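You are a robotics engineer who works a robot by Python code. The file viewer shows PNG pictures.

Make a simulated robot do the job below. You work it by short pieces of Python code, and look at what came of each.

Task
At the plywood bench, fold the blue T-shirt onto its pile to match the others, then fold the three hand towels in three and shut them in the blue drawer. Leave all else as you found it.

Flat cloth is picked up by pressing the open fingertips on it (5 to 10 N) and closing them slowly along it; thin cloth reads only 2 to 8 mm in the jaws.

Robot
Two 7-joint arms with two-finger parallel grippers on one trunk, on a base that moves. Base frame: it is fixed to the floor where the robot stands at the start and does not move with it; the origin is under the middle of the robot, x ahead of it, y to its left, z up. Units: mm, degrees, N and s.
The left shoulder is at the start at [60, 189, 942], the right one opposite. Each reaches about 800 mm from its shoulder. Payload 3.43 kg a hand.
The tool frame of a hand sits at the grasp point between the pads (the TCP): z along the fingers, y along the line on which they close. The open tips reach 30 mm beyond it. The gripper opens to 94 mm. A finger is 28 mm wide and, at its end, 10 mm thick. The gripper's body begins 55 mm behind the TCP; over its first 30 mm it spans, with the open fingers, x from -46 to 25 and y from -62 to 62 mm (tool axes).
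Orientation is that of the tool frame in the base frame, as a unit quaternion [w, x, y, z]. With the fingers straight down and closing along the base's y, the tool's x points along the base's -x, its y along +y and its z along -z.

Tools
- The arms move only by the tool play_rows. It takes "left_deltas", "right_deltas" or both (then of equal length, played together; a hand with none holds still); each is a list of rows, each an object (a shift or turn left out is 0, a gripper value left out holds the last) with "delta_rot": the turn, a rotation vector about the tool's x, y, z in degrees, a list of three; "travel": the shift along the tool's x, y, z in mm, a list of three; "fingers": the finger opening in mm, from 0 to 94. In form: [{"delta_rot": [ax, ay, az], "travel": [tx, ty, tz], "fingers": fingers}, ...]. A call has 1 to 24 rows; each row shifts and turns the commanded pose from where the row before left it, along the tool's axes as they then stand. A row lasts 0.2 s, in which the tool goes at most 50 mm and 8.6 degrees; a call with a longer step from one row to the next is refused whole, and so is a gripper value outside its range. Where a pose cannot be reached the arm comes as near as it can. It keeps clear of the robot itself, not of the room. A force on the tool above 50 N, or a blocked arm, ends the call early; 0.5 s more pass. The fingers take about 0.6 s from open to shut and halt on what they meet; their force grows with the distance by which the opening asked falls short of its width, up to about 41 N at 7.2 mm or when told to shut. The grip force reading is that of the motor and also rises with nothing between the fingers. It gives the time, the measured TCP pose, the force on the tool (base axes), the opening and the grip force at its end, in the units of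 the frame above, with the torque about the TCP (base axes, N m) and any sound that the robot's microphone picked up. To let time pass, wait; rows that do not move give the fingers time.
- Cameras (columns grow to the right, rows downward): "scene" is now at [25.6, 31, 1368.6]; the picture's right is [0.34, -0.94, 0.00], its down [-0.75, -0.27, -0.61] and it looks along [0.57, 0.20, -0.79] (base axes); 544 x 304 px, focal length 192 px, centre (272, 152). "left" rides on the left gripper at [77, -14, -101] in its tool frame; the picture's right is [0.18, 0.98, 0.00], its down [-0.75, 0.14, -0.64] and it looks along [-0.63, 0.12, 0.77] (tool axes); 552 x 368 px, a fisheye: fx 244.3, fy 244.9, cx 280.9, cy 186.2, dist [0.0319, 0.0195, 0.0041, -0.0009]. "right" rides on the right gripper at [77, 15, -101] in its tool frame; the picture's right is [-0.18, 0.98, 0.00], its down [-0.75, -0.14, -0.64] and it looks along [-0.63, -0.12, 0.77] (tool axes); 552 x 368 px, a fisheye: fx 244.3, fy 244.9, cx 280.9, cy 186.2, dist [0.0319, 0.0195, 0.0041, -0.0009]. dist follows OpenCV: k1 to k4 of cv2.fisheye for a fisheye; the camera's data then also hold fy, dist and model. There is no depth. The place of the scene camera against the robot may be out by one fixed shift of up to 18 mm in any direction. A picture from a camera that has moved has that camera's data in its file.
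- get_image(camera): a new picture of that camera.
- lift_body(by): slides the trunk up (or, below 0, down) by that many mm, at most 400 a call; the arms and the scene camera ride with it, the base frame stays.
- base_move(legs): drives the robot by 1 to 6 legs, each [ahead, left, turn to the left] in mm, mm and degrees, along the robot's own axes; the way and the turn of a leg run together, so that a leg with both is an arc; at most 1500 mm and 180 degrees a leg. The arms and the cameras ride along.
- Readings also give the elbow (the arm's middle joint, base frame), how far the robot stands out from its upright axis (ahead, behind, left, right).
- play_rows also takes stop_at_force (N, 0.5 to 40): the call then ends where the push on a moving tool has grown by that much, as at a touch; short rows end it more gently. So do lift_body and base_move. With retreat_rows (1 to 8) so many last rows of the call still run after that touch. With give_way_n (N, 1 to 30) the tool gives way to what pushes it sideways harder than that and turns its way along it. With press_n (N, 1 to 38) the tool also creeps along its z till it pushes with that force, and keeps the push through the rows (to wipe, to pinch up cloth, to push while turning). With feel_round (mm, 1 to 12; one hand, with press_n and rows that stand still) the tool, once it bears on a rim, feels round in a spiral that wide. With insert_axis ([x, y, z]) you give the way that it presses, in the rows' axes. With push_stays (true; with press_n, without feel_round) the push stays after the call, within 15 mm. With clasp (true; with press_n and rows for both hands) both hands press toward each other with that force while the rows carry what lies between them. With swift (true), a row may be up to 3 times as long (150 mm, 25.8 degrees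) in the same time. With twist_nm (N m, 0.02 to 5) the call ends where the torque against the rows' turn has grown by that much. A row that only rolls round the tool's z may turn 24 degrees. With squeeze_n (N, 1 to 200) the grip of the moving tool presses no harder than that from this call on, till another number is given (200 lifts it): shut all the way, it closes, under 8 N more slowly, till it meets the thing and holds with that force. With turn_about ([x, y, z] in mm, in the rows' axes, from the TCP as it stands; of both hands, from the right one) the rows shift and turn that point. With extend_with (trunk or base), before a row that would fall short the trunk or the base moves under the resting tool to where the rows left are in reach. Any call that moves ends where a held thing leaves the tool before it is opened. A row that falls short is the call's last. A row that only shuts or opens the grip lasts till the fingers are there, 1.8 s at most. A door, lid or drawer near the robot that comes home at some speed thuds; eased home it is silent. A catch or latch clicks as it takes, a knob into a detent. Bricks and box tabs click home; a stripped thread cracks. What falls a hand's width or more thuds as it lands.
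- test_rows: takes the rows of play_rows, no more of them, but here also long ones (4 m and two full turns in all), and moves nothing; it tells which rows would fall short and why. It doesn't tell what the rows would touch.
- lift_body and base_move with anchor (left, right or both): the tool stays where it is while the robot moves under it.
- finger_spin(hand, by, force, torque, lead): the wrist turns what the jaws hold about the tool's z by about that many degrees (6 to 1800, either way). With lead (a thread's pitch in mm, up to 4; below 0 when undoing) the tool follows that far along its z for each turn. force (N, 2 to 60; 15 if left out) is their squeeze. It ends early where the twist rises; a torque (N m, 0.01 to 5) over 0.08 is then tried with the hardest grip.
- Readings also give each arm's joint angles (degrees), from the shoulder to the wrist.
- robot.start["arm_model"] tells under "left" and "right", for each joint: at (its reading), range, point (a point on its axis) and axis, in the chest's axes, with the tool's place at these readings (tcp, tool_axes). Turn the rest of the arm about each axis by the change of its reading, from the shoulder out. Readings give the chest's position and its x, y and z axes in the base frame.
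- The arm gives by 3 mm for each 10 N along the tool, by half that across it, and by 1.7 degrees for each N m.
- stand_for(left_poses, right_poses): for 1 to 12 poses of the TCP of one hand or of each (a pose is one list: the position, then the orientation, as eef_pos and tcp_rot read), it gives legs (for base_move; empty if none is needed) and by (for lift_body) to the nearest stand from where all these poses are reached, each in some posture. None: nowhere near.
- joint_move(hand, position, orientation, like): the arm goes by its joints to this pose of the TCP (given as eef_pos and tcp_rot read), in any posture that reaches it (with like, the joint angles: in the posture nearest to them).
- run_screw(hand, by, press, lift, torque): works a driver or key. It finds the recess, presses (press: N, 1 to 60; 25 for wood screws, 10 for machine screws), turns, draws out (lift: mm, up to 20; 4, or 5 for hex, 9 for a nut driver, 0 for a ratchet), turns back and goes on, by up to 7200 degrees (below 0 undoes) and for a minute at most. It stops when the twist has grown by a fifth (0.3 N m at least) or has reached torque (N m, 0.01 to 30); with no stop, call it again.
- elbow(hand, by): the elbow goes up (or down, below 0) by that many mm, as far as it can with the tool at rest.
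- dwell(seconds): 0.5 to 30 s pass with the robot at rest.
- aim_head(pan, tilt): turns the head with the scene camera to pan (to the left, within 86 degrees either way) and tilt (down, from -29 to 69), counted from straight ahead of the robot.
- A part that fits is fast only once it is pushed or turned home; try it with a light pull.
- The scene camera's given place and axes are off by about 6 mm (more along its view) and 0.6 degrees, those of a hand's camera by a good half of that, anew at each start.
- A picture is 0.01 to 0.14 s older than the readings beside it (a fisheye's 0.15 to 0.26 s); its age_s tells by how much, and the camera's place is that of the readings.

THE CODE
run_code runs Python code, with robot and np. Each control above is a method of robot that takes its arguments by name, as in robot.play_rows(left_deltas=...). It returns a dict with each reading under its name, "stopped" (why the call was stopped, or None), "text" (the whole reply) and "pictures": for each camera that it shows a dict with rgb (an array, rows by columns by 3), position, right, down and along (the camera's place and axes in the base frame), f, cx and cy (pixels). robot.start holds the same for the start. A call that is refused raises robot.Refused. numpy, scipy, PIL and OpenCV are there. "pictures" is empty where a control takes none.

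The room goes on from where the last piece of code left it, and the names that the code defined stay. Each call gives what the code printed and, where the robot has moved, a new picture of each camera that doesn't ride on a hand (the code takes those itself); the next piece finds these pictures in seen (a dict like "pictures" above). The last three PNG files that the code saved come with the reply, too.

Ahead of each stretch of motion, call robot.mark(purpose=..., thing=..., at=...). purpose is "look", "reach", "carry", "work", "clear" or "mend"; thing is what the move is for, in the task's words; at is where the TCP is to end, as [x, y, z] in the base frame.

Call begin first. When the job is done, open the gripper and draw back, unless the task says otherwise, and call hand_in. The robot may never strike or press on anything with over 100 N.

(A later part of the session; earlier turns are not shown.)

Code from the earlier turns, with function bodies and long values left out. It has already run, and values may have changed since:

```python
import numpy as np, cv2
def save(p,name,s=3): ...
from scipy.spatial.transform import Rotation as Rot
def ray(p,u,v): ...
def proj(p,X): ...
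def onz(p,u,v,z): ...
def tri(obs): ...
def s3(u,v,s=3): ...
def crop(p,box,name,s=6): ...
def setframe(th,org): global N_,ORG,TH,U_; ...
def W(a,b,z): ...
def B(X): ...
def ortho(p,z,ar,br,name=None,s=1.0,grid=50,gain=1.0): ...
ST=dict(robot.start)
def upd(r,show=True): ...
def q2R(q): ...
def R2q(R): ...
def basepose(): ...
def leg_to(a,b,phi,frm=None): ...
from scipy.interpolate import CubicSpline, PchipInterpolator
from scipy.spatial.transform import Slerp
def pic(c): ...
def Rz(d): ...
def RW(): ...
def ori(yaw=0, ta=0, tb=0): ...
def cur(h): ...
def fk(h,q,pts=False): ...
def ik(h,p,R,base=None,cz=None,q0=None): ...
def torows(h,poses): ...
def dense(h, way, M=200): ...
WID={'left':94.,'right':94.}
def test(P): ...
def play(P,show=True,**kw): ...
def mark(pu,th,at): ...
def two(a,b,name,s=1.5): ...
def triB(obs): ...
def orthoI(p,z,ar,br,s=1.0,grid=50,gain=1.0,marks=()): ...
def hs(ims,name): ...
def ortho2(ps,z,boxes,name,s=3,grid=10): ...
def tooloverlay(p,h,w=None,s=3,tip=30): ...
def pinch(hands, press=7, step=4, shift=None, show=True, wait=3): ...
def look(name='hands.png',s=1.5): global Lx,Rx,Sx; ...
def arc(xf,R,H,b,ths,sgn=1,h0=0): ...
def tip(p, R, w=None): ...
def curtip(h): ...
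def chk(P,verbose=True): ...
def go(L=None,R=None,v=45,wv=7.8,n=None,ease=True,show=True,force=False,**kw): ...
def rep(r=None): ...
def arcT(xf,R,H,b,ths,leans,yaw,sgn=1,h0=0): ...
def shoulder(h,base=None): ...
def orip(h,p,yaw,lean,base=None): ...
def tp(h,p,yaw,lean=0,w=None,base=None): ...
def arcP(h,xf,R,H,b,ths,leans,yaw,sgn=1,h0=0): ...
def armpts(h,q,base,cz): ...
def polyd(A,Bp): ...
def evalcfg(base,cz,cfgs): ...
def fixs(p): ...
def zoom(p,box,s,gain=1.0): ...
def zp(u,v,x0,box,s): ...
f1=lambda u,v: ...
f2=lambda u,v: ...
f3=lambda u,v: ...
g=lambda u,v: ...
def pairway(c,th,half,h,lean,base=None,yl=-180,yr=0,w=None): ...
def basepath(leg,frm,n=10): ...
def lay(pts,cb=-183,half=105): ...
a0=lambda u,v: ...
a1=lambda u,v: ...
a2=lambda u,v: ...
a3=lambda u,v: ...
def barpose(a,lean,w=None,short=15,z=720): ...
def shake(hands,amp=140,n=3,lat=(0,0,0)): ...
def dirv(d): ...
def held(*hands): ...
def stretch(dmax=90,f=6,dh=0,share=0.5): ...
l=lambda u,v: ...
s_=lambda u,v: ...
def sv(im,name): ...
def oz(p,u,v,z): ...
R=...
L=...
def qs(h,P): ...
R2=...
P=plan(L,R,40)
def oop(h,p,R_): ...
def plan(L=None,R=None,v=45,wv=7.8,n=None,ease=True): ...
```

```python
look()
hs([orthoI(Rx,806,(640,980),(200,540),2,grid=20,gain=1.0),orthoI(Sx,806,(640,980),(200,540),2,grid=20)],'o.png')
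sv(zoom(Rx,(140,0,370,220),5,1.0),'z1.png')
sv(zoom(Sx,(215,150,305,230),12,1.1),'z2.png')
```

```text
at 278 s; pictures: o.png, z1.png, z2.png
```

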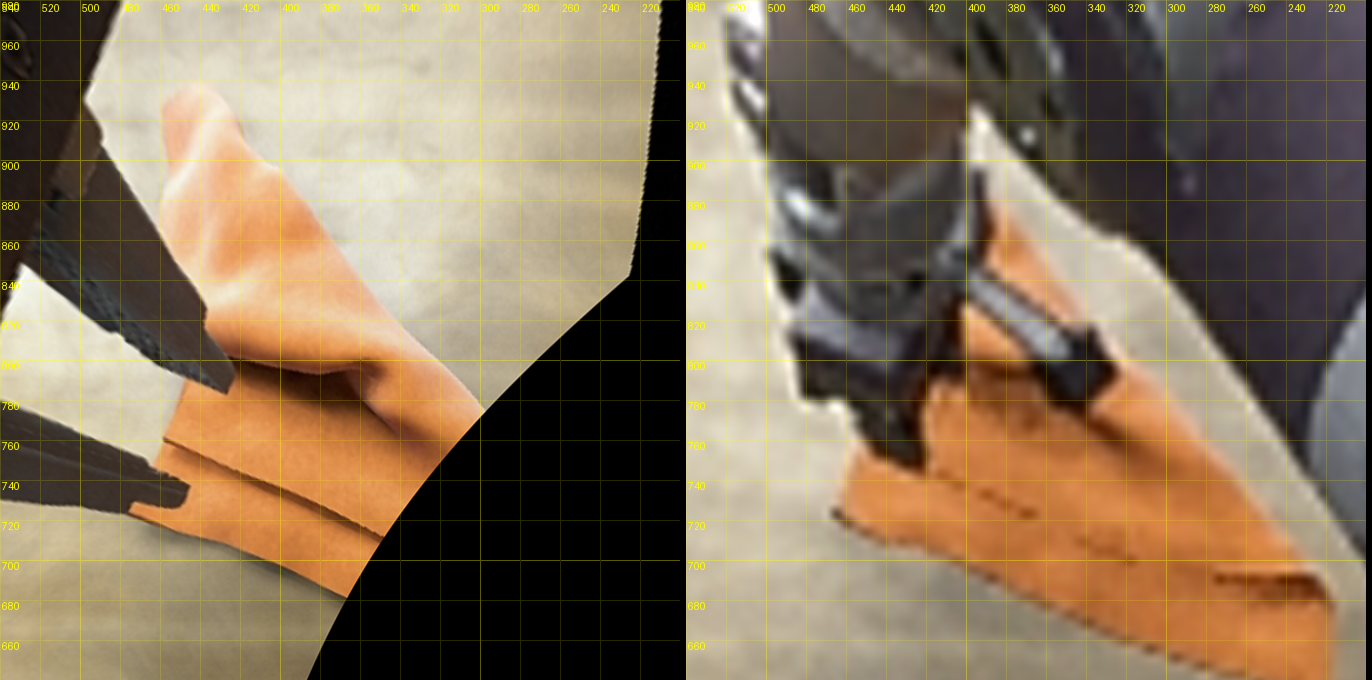

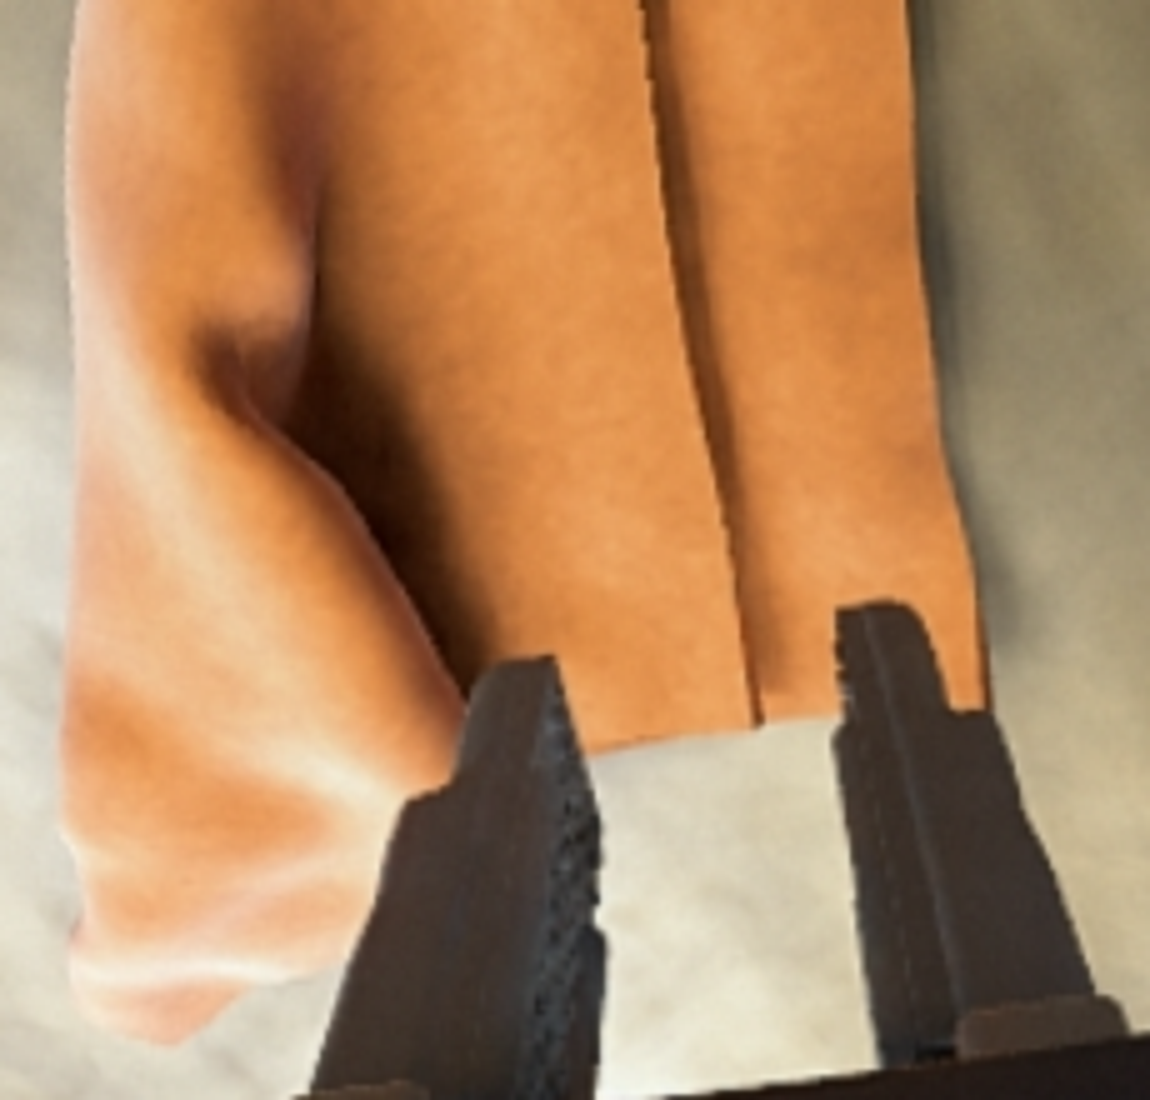

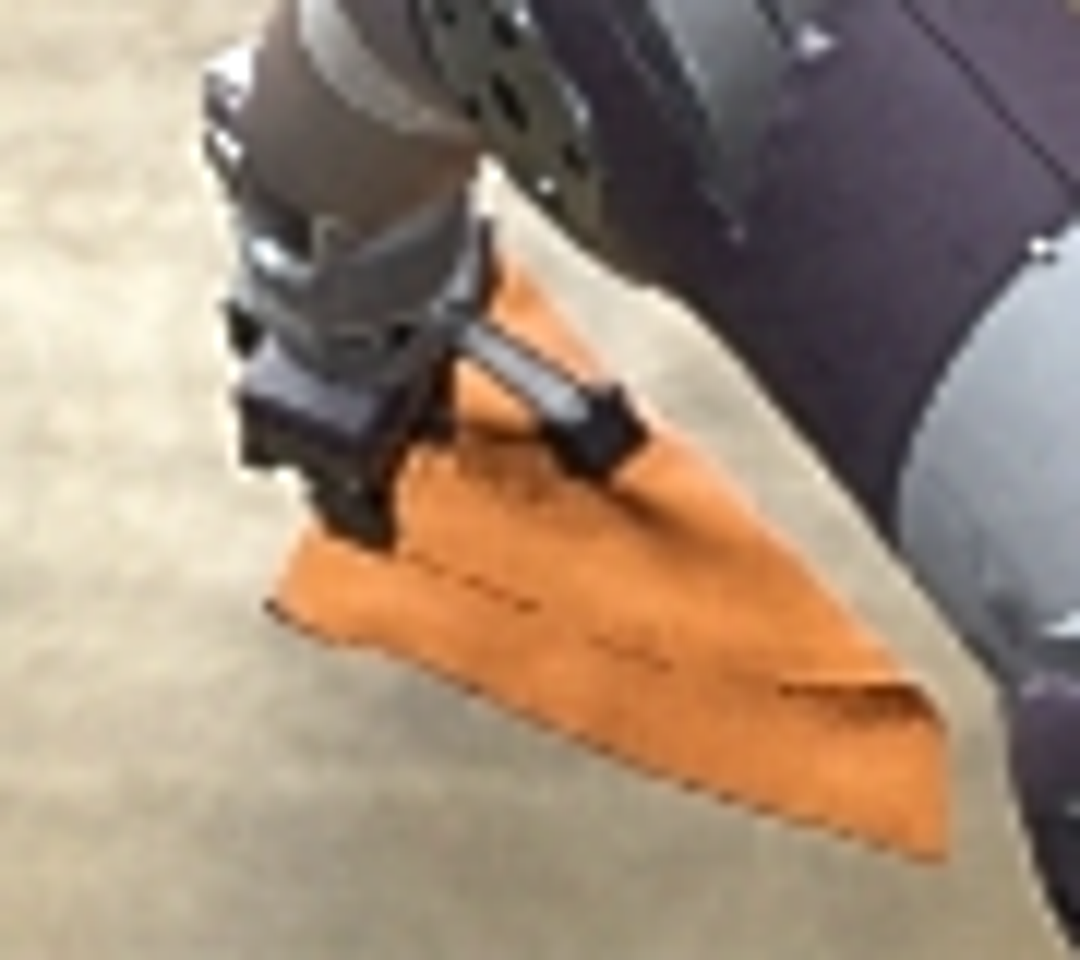

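```python
u=np.array([0.91,-0.41,0.]); e=np.array([761,458,0.])+np.array([-0.41,-0.91,0])*17
c=e+u*3
Rr_=ori(66,2.8,-1.2)
go(R=[tip((c[0],c[1],12),Rr_,30)],v=30,show=False,squeeze_n=200)
r=pinch(['right'],press=5,shift={'right':u*13})
look()
sv(zoom(Rx,(180,60,370,220),6,1.0),'z1.png')
```

```text
left tcp [689.0, 610.0, 908.0] tip [689.0, 610.0, 75.0] F [-0.1, 0.3, 0.2] w 40.6 g 0.1 q [16, 23, 42, 102, 0, 13, -107]
right tcp [768.0, 437.0, 840.0] tip [769.0, 437.0, 7.0] F [-1.1, 0.5, 6.2] w 2.6 g 40.9 q [-39, 63, 16, 70, -5, 30, -23]
t 281.6 base [326.6, 332.9, 0.1] chest z 1190.3
at 282 s; pictures: scene, hands.png, z1.png
```

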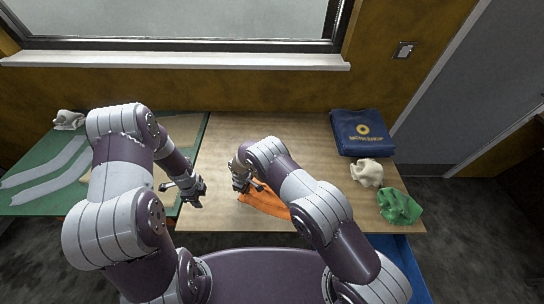

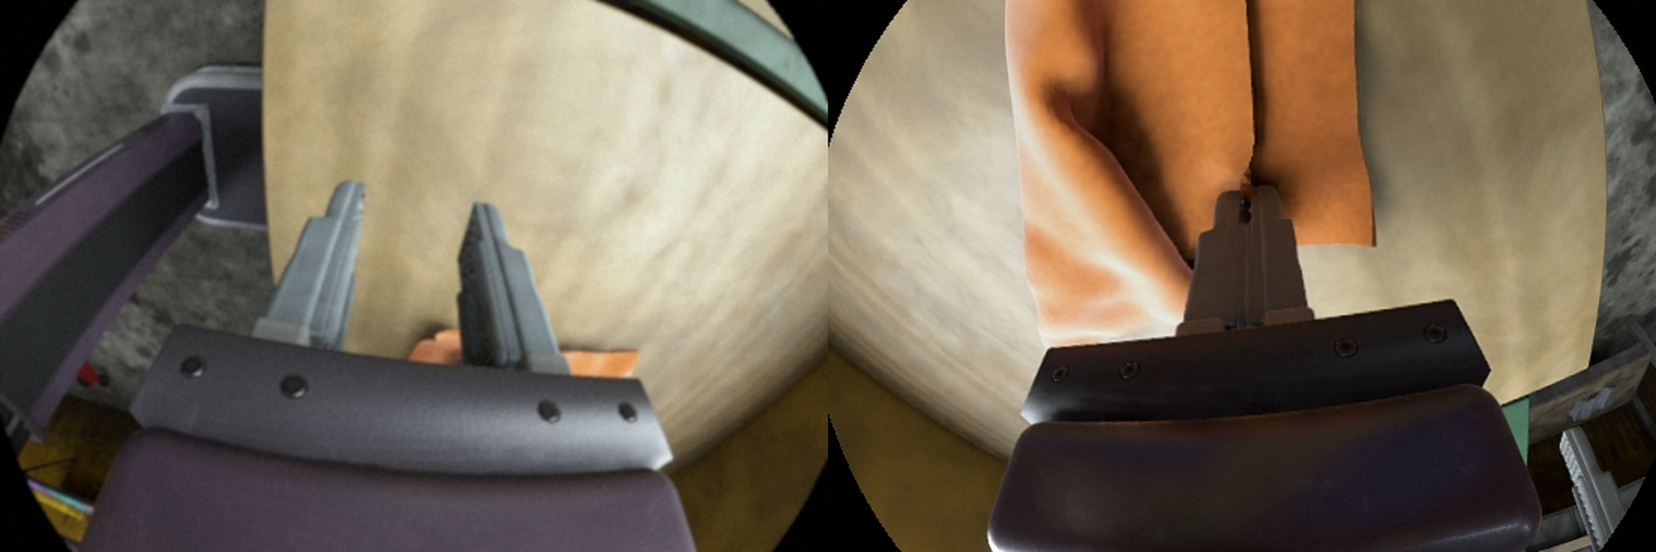

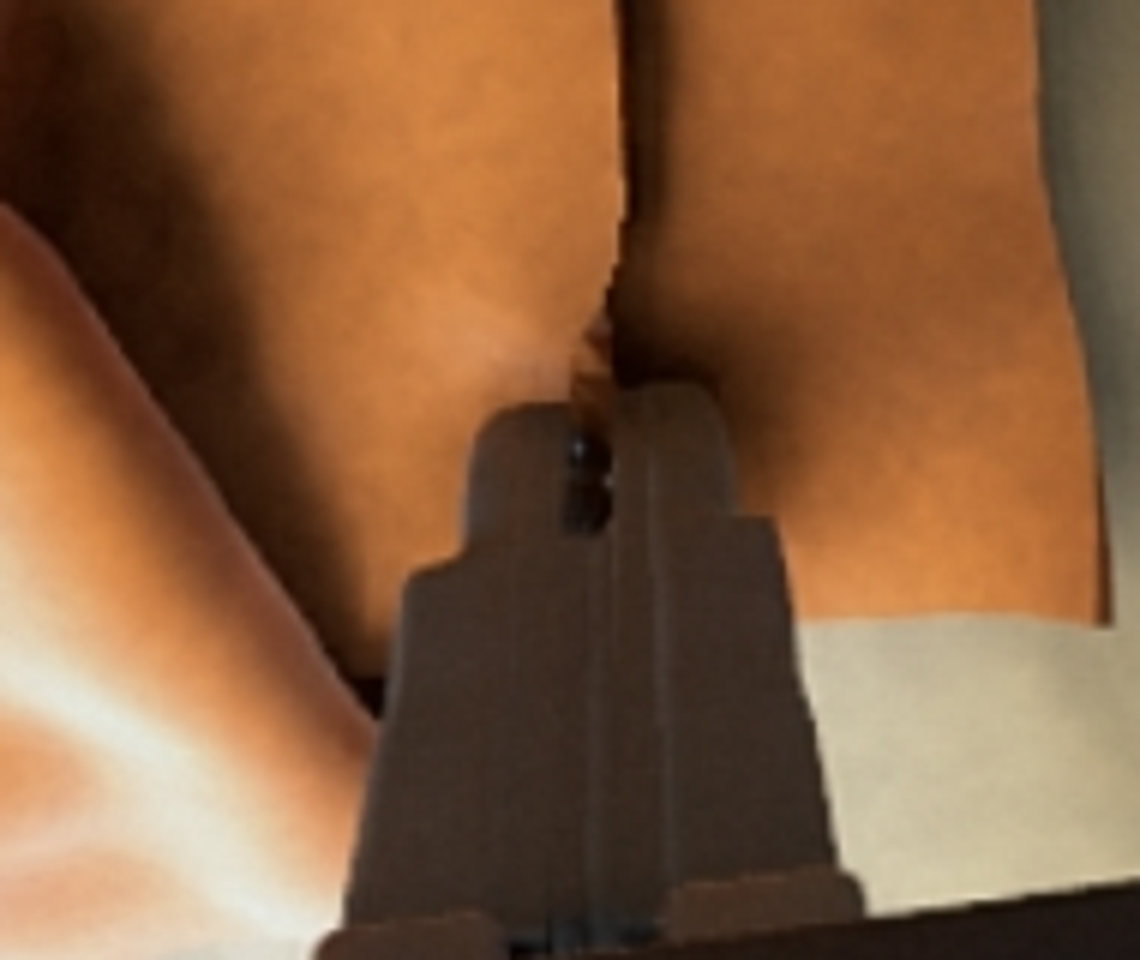

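```python
held('right')
mark('work','orange hand towel, spread it',(815,345,930))
R=[tip((775,428,35),ori(66,2,0)),tp('right',(795,390,75),70,3),tp('right',(820,335,105),76,5)]
L=[tp('left',(692,600,75),-90,0),tp('left',(700,565,70),-90,0),tp('left',(712,510,60),-90,0)]
go(L=L,R=R,v=28)
look()
sv(zoom(Sx,(205,140,315,230),11,1.1),'z2.png')
```

```text
left tcp [712.0, 509.0, 893.0] tip [712.0, 510.0, 60.0] F [-0.4, 0.4, 0.5] w 40.6 g 0.0 q [-2, 26, 43, 99, -2, 12, -85]
right tcp [817.0, 333.0, 936.0] tip [820.0, 334.0, 103.0] F [0.5, 0.0, 0.4] w 2.6 g 41.1 q [-24, 45, 18, 83, 0, 29, -52]
t 283.6 base [326.6, 332.9, -0.0] chest z 1190.5
   err left [ 0.3 -0.6 -0.2] [ 0.4 -0.1  0.3]
   err right [-0.1 -0.7 -1.8] [ 0.  -0.1 -0. ]
at 284 s; pictures: scene, hands.png, z2.png
```

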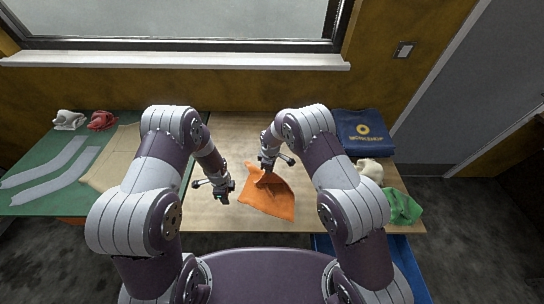

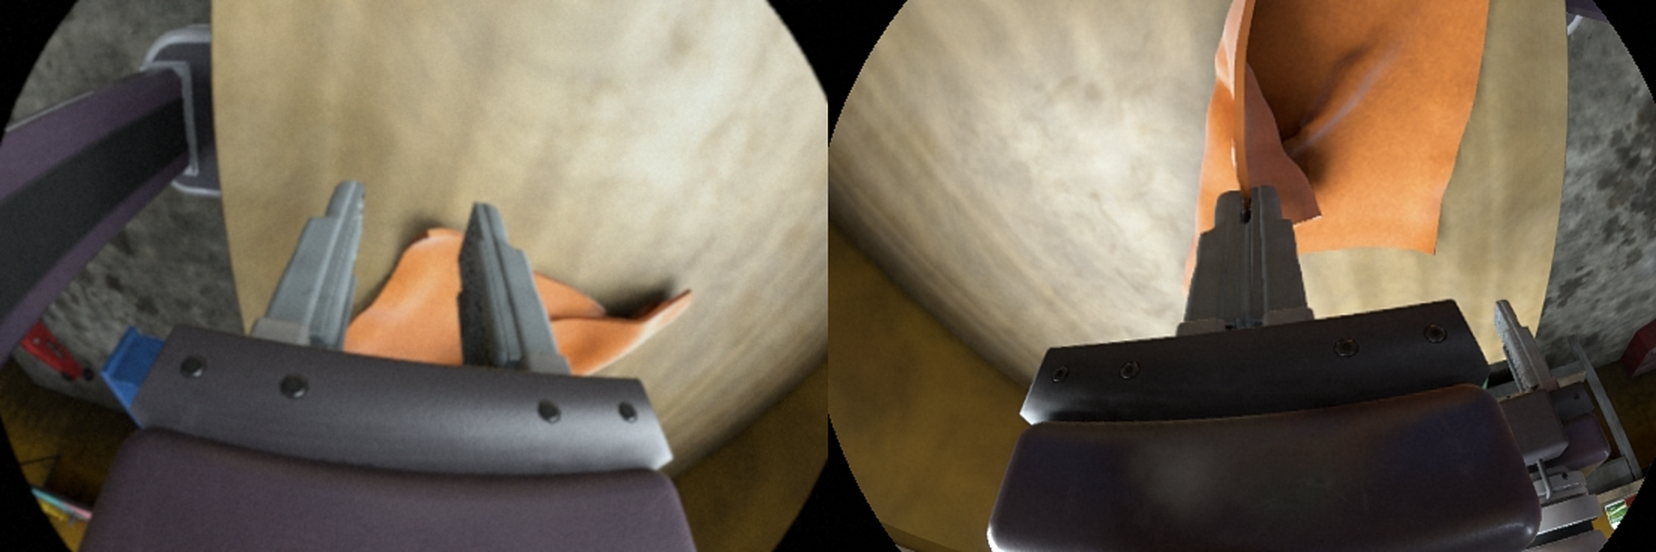

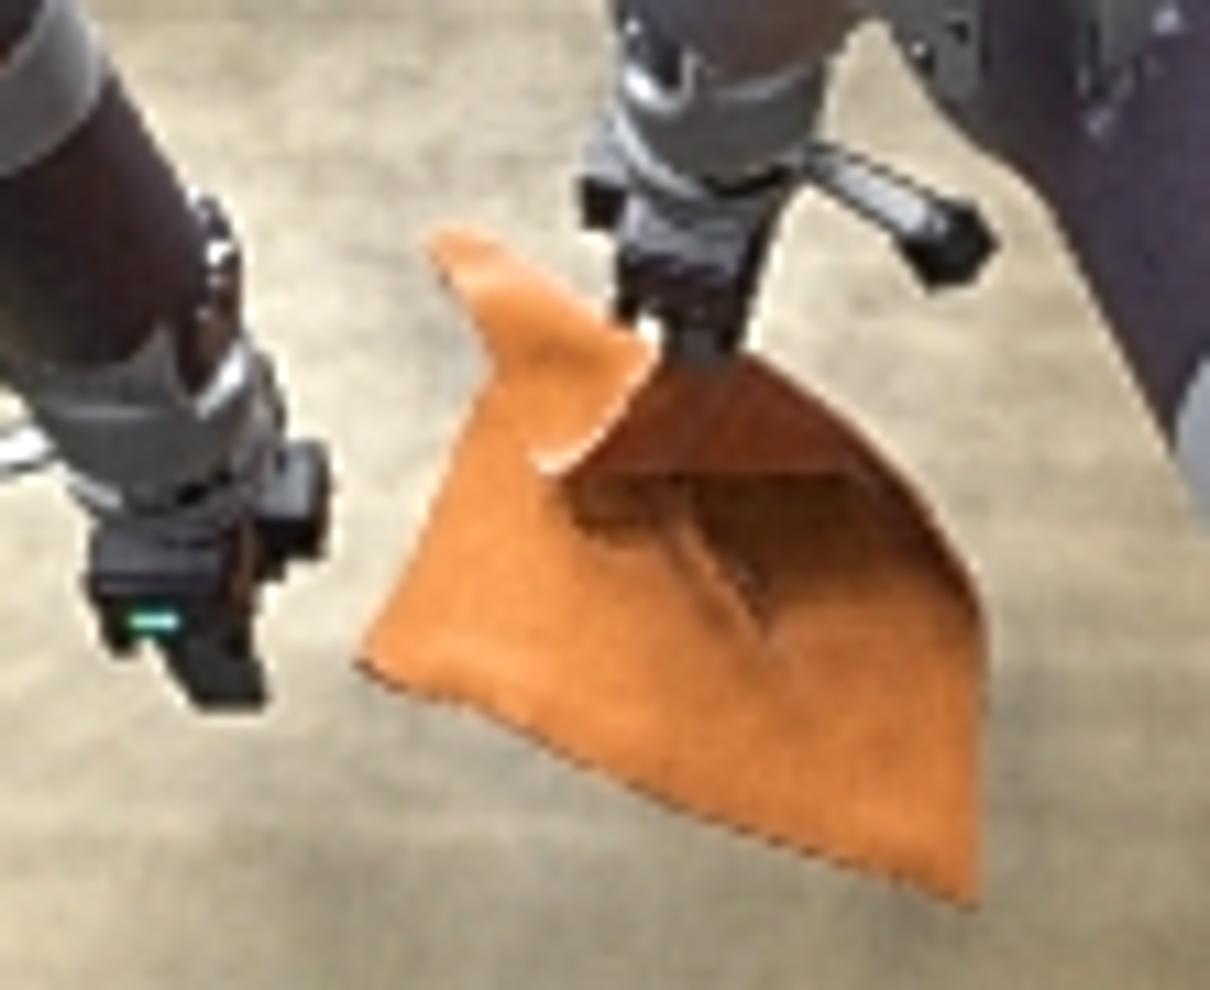

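```python
def pinch(hands,press=7,step=4,shift=None,show=True,wait=3,**k2):
    n=max(int(np.ceil(WID[h]/step)) for h in hands); kw={}
    for h in hands:
        p,R=cur(h); t=R.T@np.array(shift[h],float)/n if shift and h in shift else np.zeros(3)
        kw[h+'_deltas']=[{} for _ in range(wait)]+[{'fingers':float(WID[h]*(1-(i+1)/n)),'travel':[float(t[0]),float(t[1]),0.]} for i in range(n)]+[{'fingers':0.}]
    r=robot.play_rows(**kw,press_n=press,**k2)
    for h in hands: WID[h]=0.
    return upd(r,show)
print(oz(Lx,428/1.5,232/1.5,805),oz(Rx,(1436-828)/1.5,254/1.5,805))
u=np.array([0.946,-0.325,0.]); c=np.array([719,474,0.])+np.array([-0.325,-0.946,0])*17+u*4
mark('reach','lower corner of the orange hand towel',(c[0],c[1],838))
go(L=[tip((c[0]-2,c[1]+8,35),ori(-104,3,-1),38),tip((c[0],c[1],9),ori(-109,3.8,-1.3),36)],v=30,show=False)
r=pinch(['left'],press=6,shift={'left':u*13},squeeze_n=200)
look()
```

```text
[725. 470. 805.] [722. 481. 805.]
left tcp [727.0, 453.0, 835.0] tip [729.0, 453.0, 2.0] F [-0.8, 0.7, 5.7] w 3.5 g 11.1 q [-11, 37, 46, 89, 7, 4, -104]
right tcp [817.0, 333.0, 936.0] tip [820.0, 334.0, 103.0] F [0.7, 0.1, 0.4] w 2.6 g 41.4 q [-24, 45, 18, 83, 0, 29, -52]
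t 287.6 base [326.6, 332.9, 0.1] chest z 1190.4
at 288 s; pictures: scene, hands.png
```

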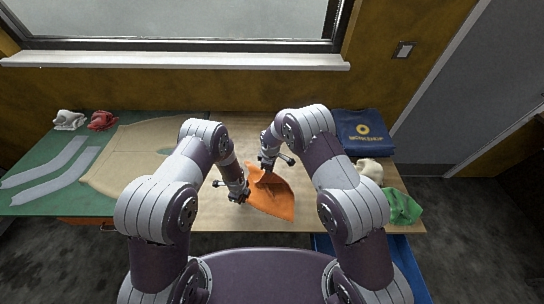

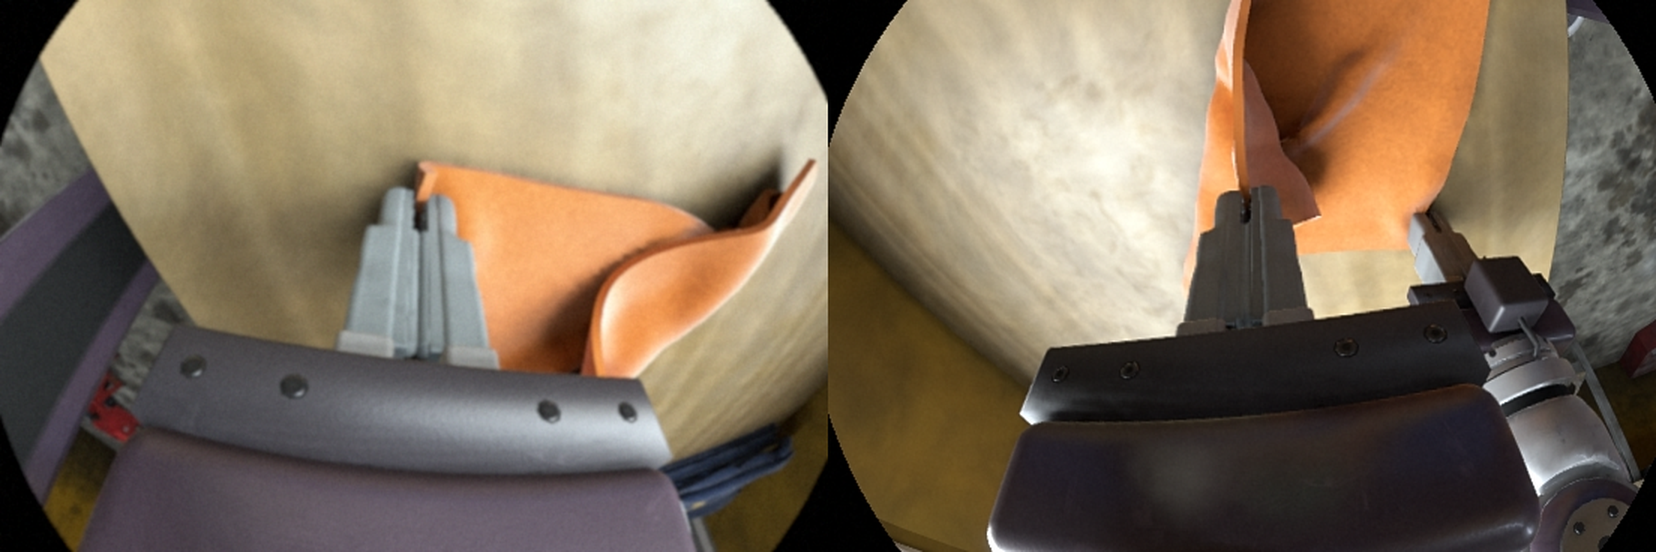

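```python
held('left','right')
mark('work','orange hand towel, spread it',(940,250,845))
R=[tp('right',(870,278,92),48,8),tp('right',(920,245,50),18,12),tp('right',(938,250,14),0,15)]
L=[tp('left',(716,461,8),-104,6),tp('left',(696,471,8),-96,10),tp('left',(676,477,6),-90,14)]
go(L=L,R=R,v=28)
look()
sv(zoom(Sx,(205,140,315,230),11,1.1),'z2.png')
```

```text
left tcp [669.0, 477.0, 836.0] tip [676.0, 476.0, 4.0] F [0.1, 0.1, 1.2] w 2.9 g 9.3 q [-9, 1, 96, 74, -4, -5, -78]
right tcp [930.0, 248.0, 846.0] tip [938.0, 250.0, 14.0] F [0.8, -0.5, 0.8] w 2.6 g 41.1 q [-11, 67, 15, 62, 0, 21, 12]
t 290.5 base [326.6, 332.9, 0.1] chest z 1190.5
   err left [ 0.2 -0.9 -1.9] [-0.2  0.1 -0.4]
   err right [-0.3 -0.3 -0.2] [-0.1 -0.  -0.2]
at 290 s; pictures: scene, hands.png, z2.png
```

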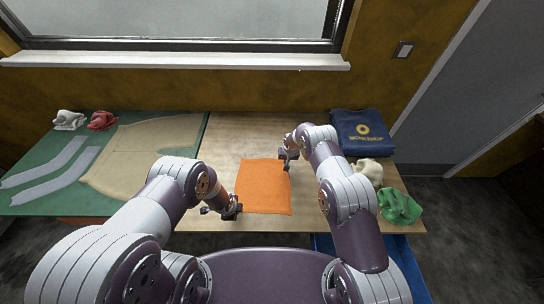

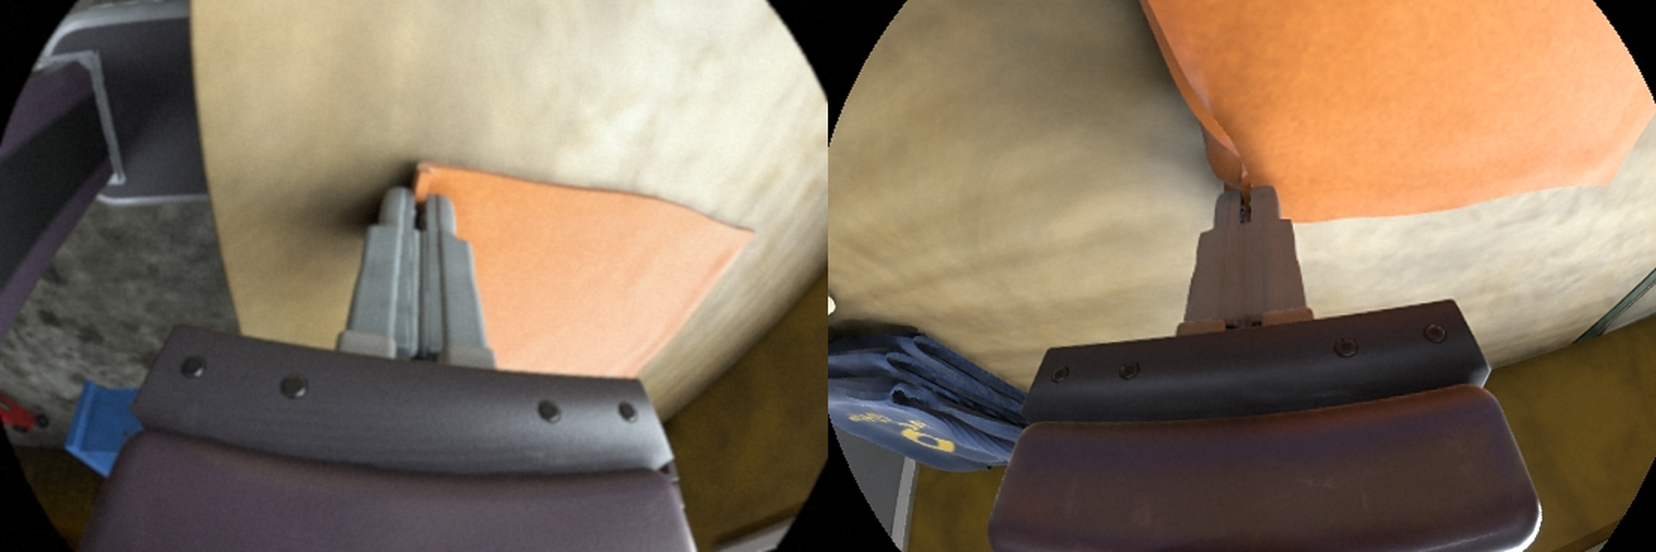

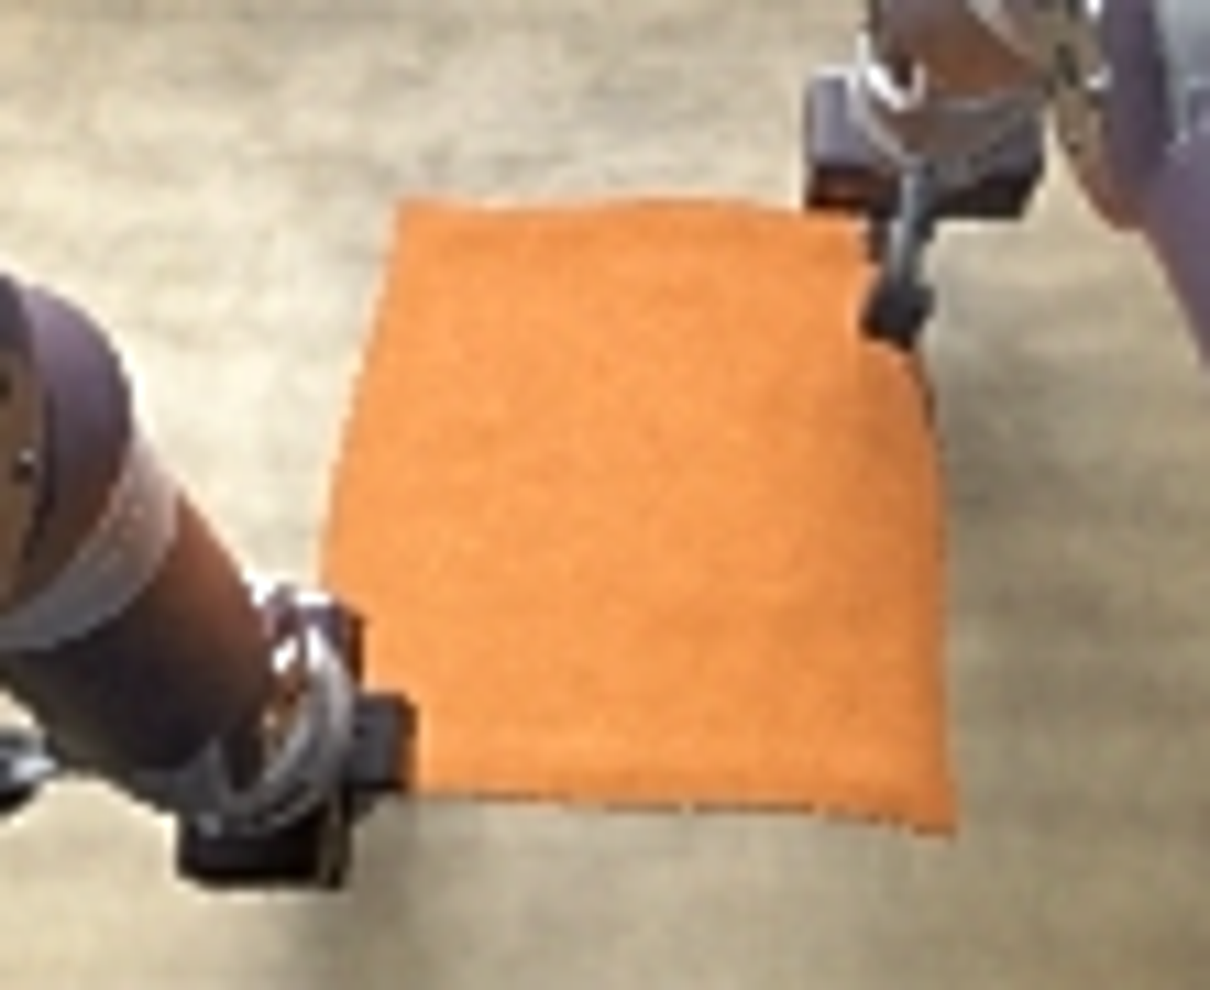

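```python
look()
hs([orthoI(Sx,802,(620,1000),(180,540),2,grid=20),orthoI(Rx,802,(620,1000),(180,540),2,grid=20)],'o.png')
print(ST['text'][:1500])
```

```text
clock: 290.5
left_eef_pos: [484.2, 664.0, 836.2]
left_tcp_rot: [0.087, 0.583, 0.803, 0.085]
left_ft_force: [0.1, 0.1, 1.2]
left_torque: [-0.04, -0.02, -0.04]
left_gripper_width: 2.9
left_finger_force: 9.3
left_joint angles: [-8.7, 0.6, 95.8, 74.5, -3.6, -4.9, -77.9]
left_elbow: [356.9, 643.1, 1297.9]
right_eef_pos: [804.2, 529.1, 845.8]
right_tcp_rot: [0.123, -0.157, 0.979, 0.044]
right_ft_force: [0.8, -0.5, 0.8]
right_torque: [0.05, 0.11, 0.11]
right_gripper_width: 2.6
right_finger_force: 41.1
right_joint angles: [-11.1, 66.8, 14.9, 61.8, -0.5, 21.4, 11.6]
right_elbow: [591.0, 410.0, 1241.9]
left joints allow a turn about the tool's z of: [100.0, -260.0]
right joints allow a turn about the tool's z of: [160.0, -180.0]
trunk travel left (down, up): [-759.0, 231.0]
robot x, y, heading: [204.8, 419.0, 18.5]
stands out: [630.0, 260.0, 260.0, 260.0]
chest position: [208.4, 420.0, 1190.5]
chest axes: [[0.9491, 0.3148, -0.0017], [-0.3149, 0.9491, -0.0001], [0.0016, 0.0007, 1.0]]
head pan, tilt: [0.1, 52.1]
at 290 s; pictures: hands.png, o.png
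```

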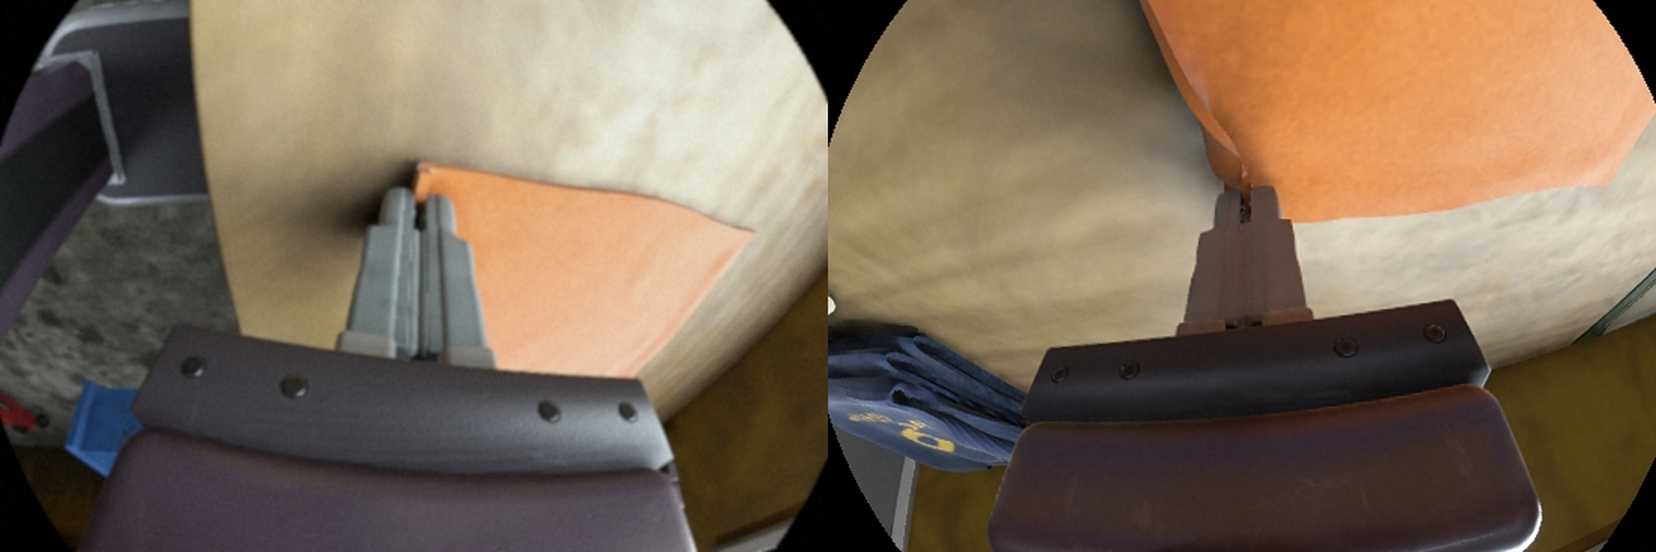

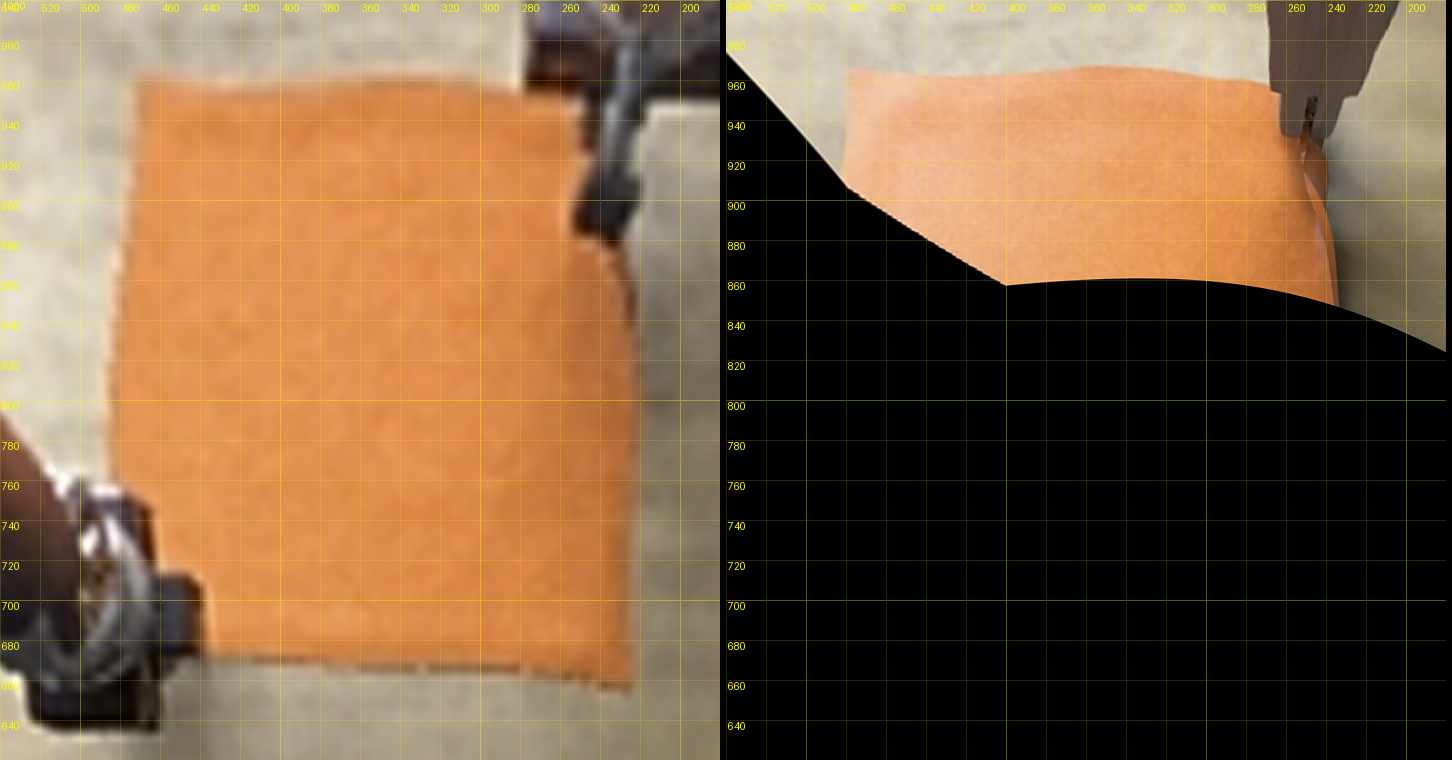

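```python
mark('reach','near right corner of the orange hand towel',(661,249,842))
WID['right']=3.
R=[tp('right',(940,243,12),0,15,16),tp('right',(925,222,42),8,14,26),tp('right',(790,228,70),50,9,36),tp('right',(675,246,42),86,5,36),tp('right',(661,249,12),90,4.5,36)]
go(R=R,v=42)
look()
hs([orthoI(Sx,802,(620,1000),(180,540),2,grid=20),orthoI(Rx,802,(620,740),(200,320),6,grid=10)],'o.png')
```

```text
left tcp [669.0, 477.0, 836.0] tip [676.0, 476.0, 4.0] F [-0.3, 0.1, 1.1] w 2.9 g 9.1 q [-9, 1, 96, 74, -4, -5, -78]
right tcp [659.0, 248.0, 845.0] tip [661.0, 249.0, 12.0] F [0.8, -0.3, 0.5] w 36.5 g 0.1 q [-21, 35, 42, 106, -2, -8, -68]
t 293.7 base [326.6, 332.9, -0.0] chest z 1190.5
   err right [ 0.4 -0.5  0.1] [0.1 0.3 0.1]
at 294 s; pictures: scene, hands.png, o.png
```

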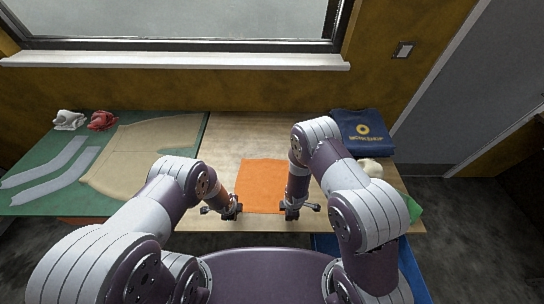

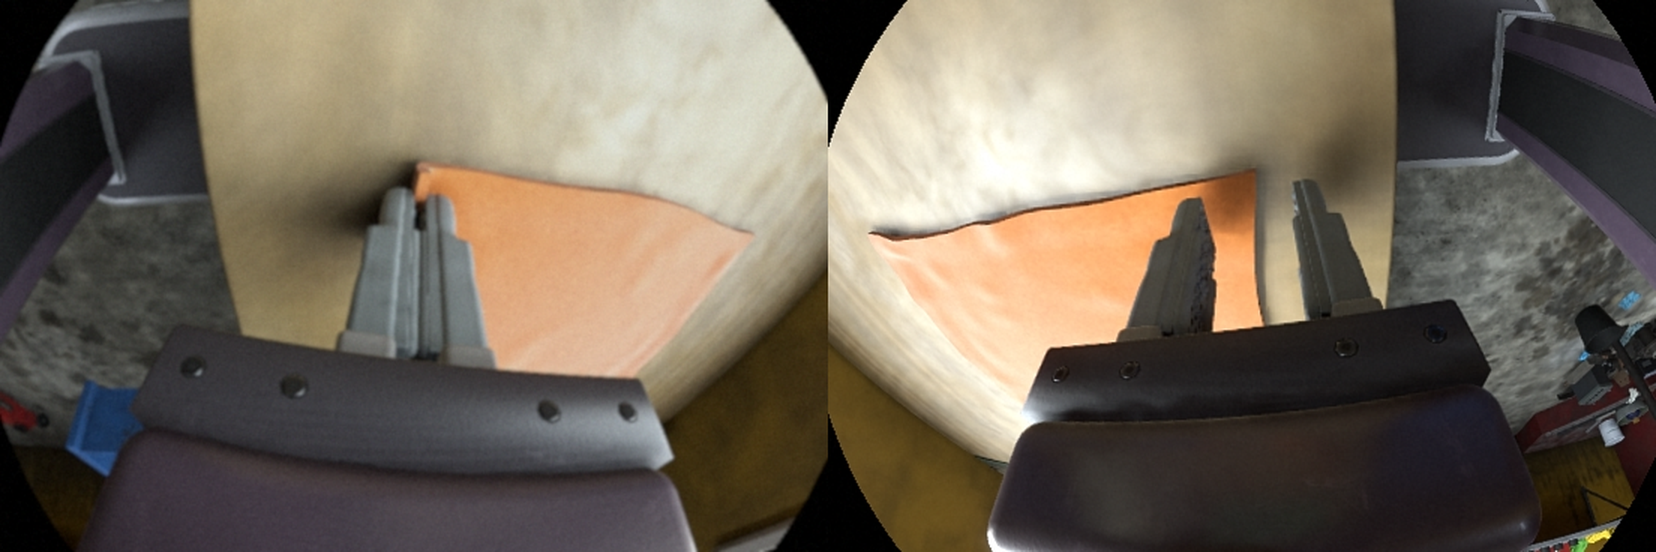

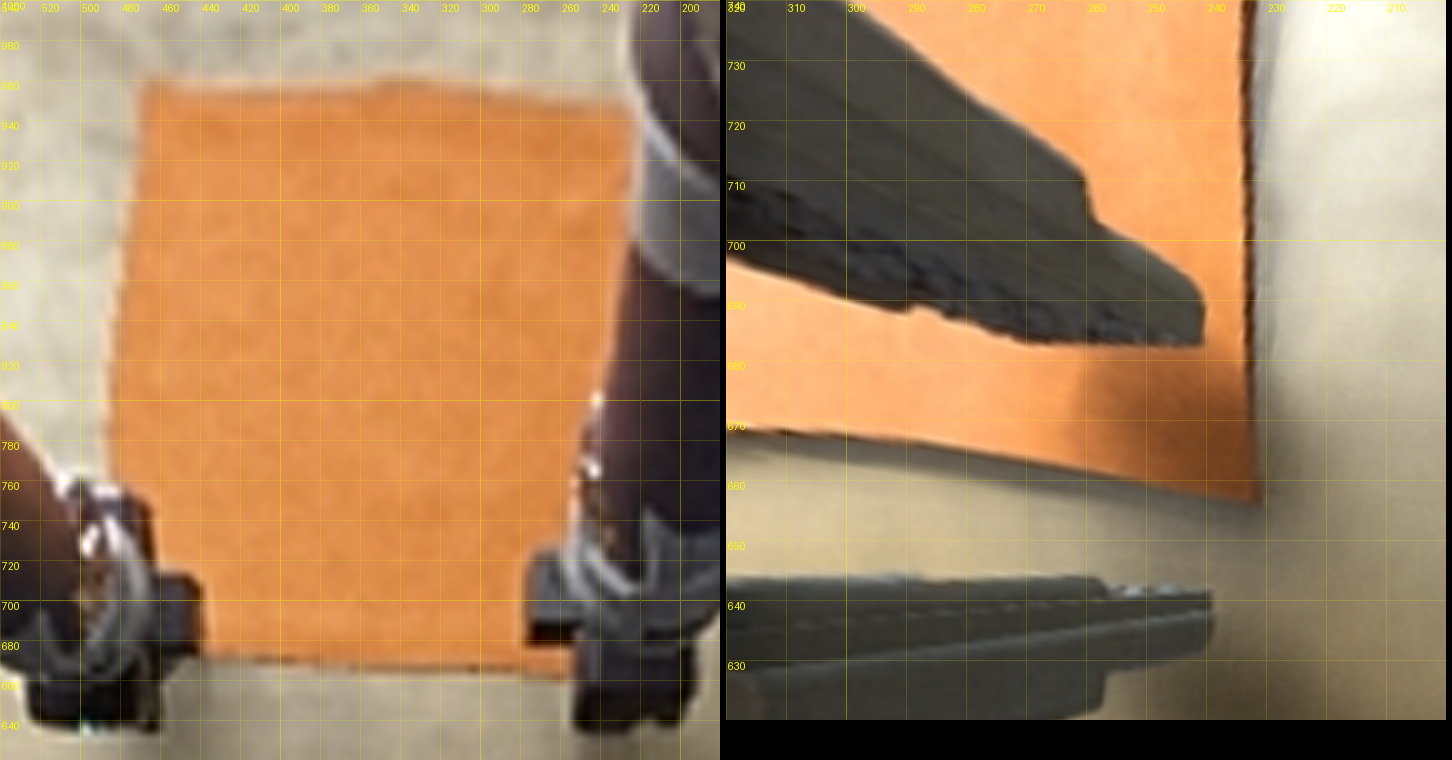

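```python
mark('work','orange hand towel, first fold',(840,249,850))
r=pinch(['right'],press=6,shift={'right':(13,0,0)},wait=4); held('left','right')
def arc(h,a0,a1,b0,b1,yaw,l0,l1,H=70,hend=17):
    out=[]
    for f,hh in ((0.08,0.48),(0.3,0.9),(0.57,1.0),(0.83,0.68)):
        out.append(tp(h,(a0+(a1-a0)*f,b0+(b1-b0)*f,4+hh*H),yaw,l0+(l1-l0)*f))
    out.append(tp(h,(a1,b1,hend),yaw,l1)); return out
L=arc('left',676,846,476,471,-90,14,14); R=arc('right',674,834,249,245,90,6,14)
go(L=L,R=R,v=26,squeeze_n=35)
look()
sv(zoom(Sx,(205,140,315,230),11,1.1),'z2.png')
```

```text
left tcp [669.0, 477.0, 836.0] tip [676.0, 476.0, 4.0] F [-0.2, 0.1, 1.1] w 2.9 g 9.5 q [-9, 1, 96, 74, -4, -5, -78]
right tcp [671.0, 249.0, 835.0] tip [674.0, 250.0, 2.0] F [-1.0, -1.0, 6.1] w 6.1 g 14.2 q [-20, 38, 41, 103, -2, -6, -68]
t 296.6 base [326.6, 332.9, -0.0] chest z 1190.6
left tcp [839.0, 473.0, 850.0] tip [846.0, 472.0, 18.0] F [-0.4, 0.1, 0.5] w 2.3 g 41.2 q [-6, 32, 63, 55, 0, 15, -84]
right tcp [828.0, 244.0, 848.0] tip [835.0, 245.0, 15.0] F [0.1, -0.3, 0.8] w 2.6 g 40.3 q [-13, 46, 34, 81, -3, 6, -75]
t 299.1 base [326.6, 332.9, -0.0] chest z 1183.9
   err left [0.3 0.8 0.5] [ 0.1 -0.2 -0.2]
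   err right [ 0.8  0.2 -1.5] [-0.4  0.   0.5]
at 299 s; pictures: scene, hands.png, z2.png
```

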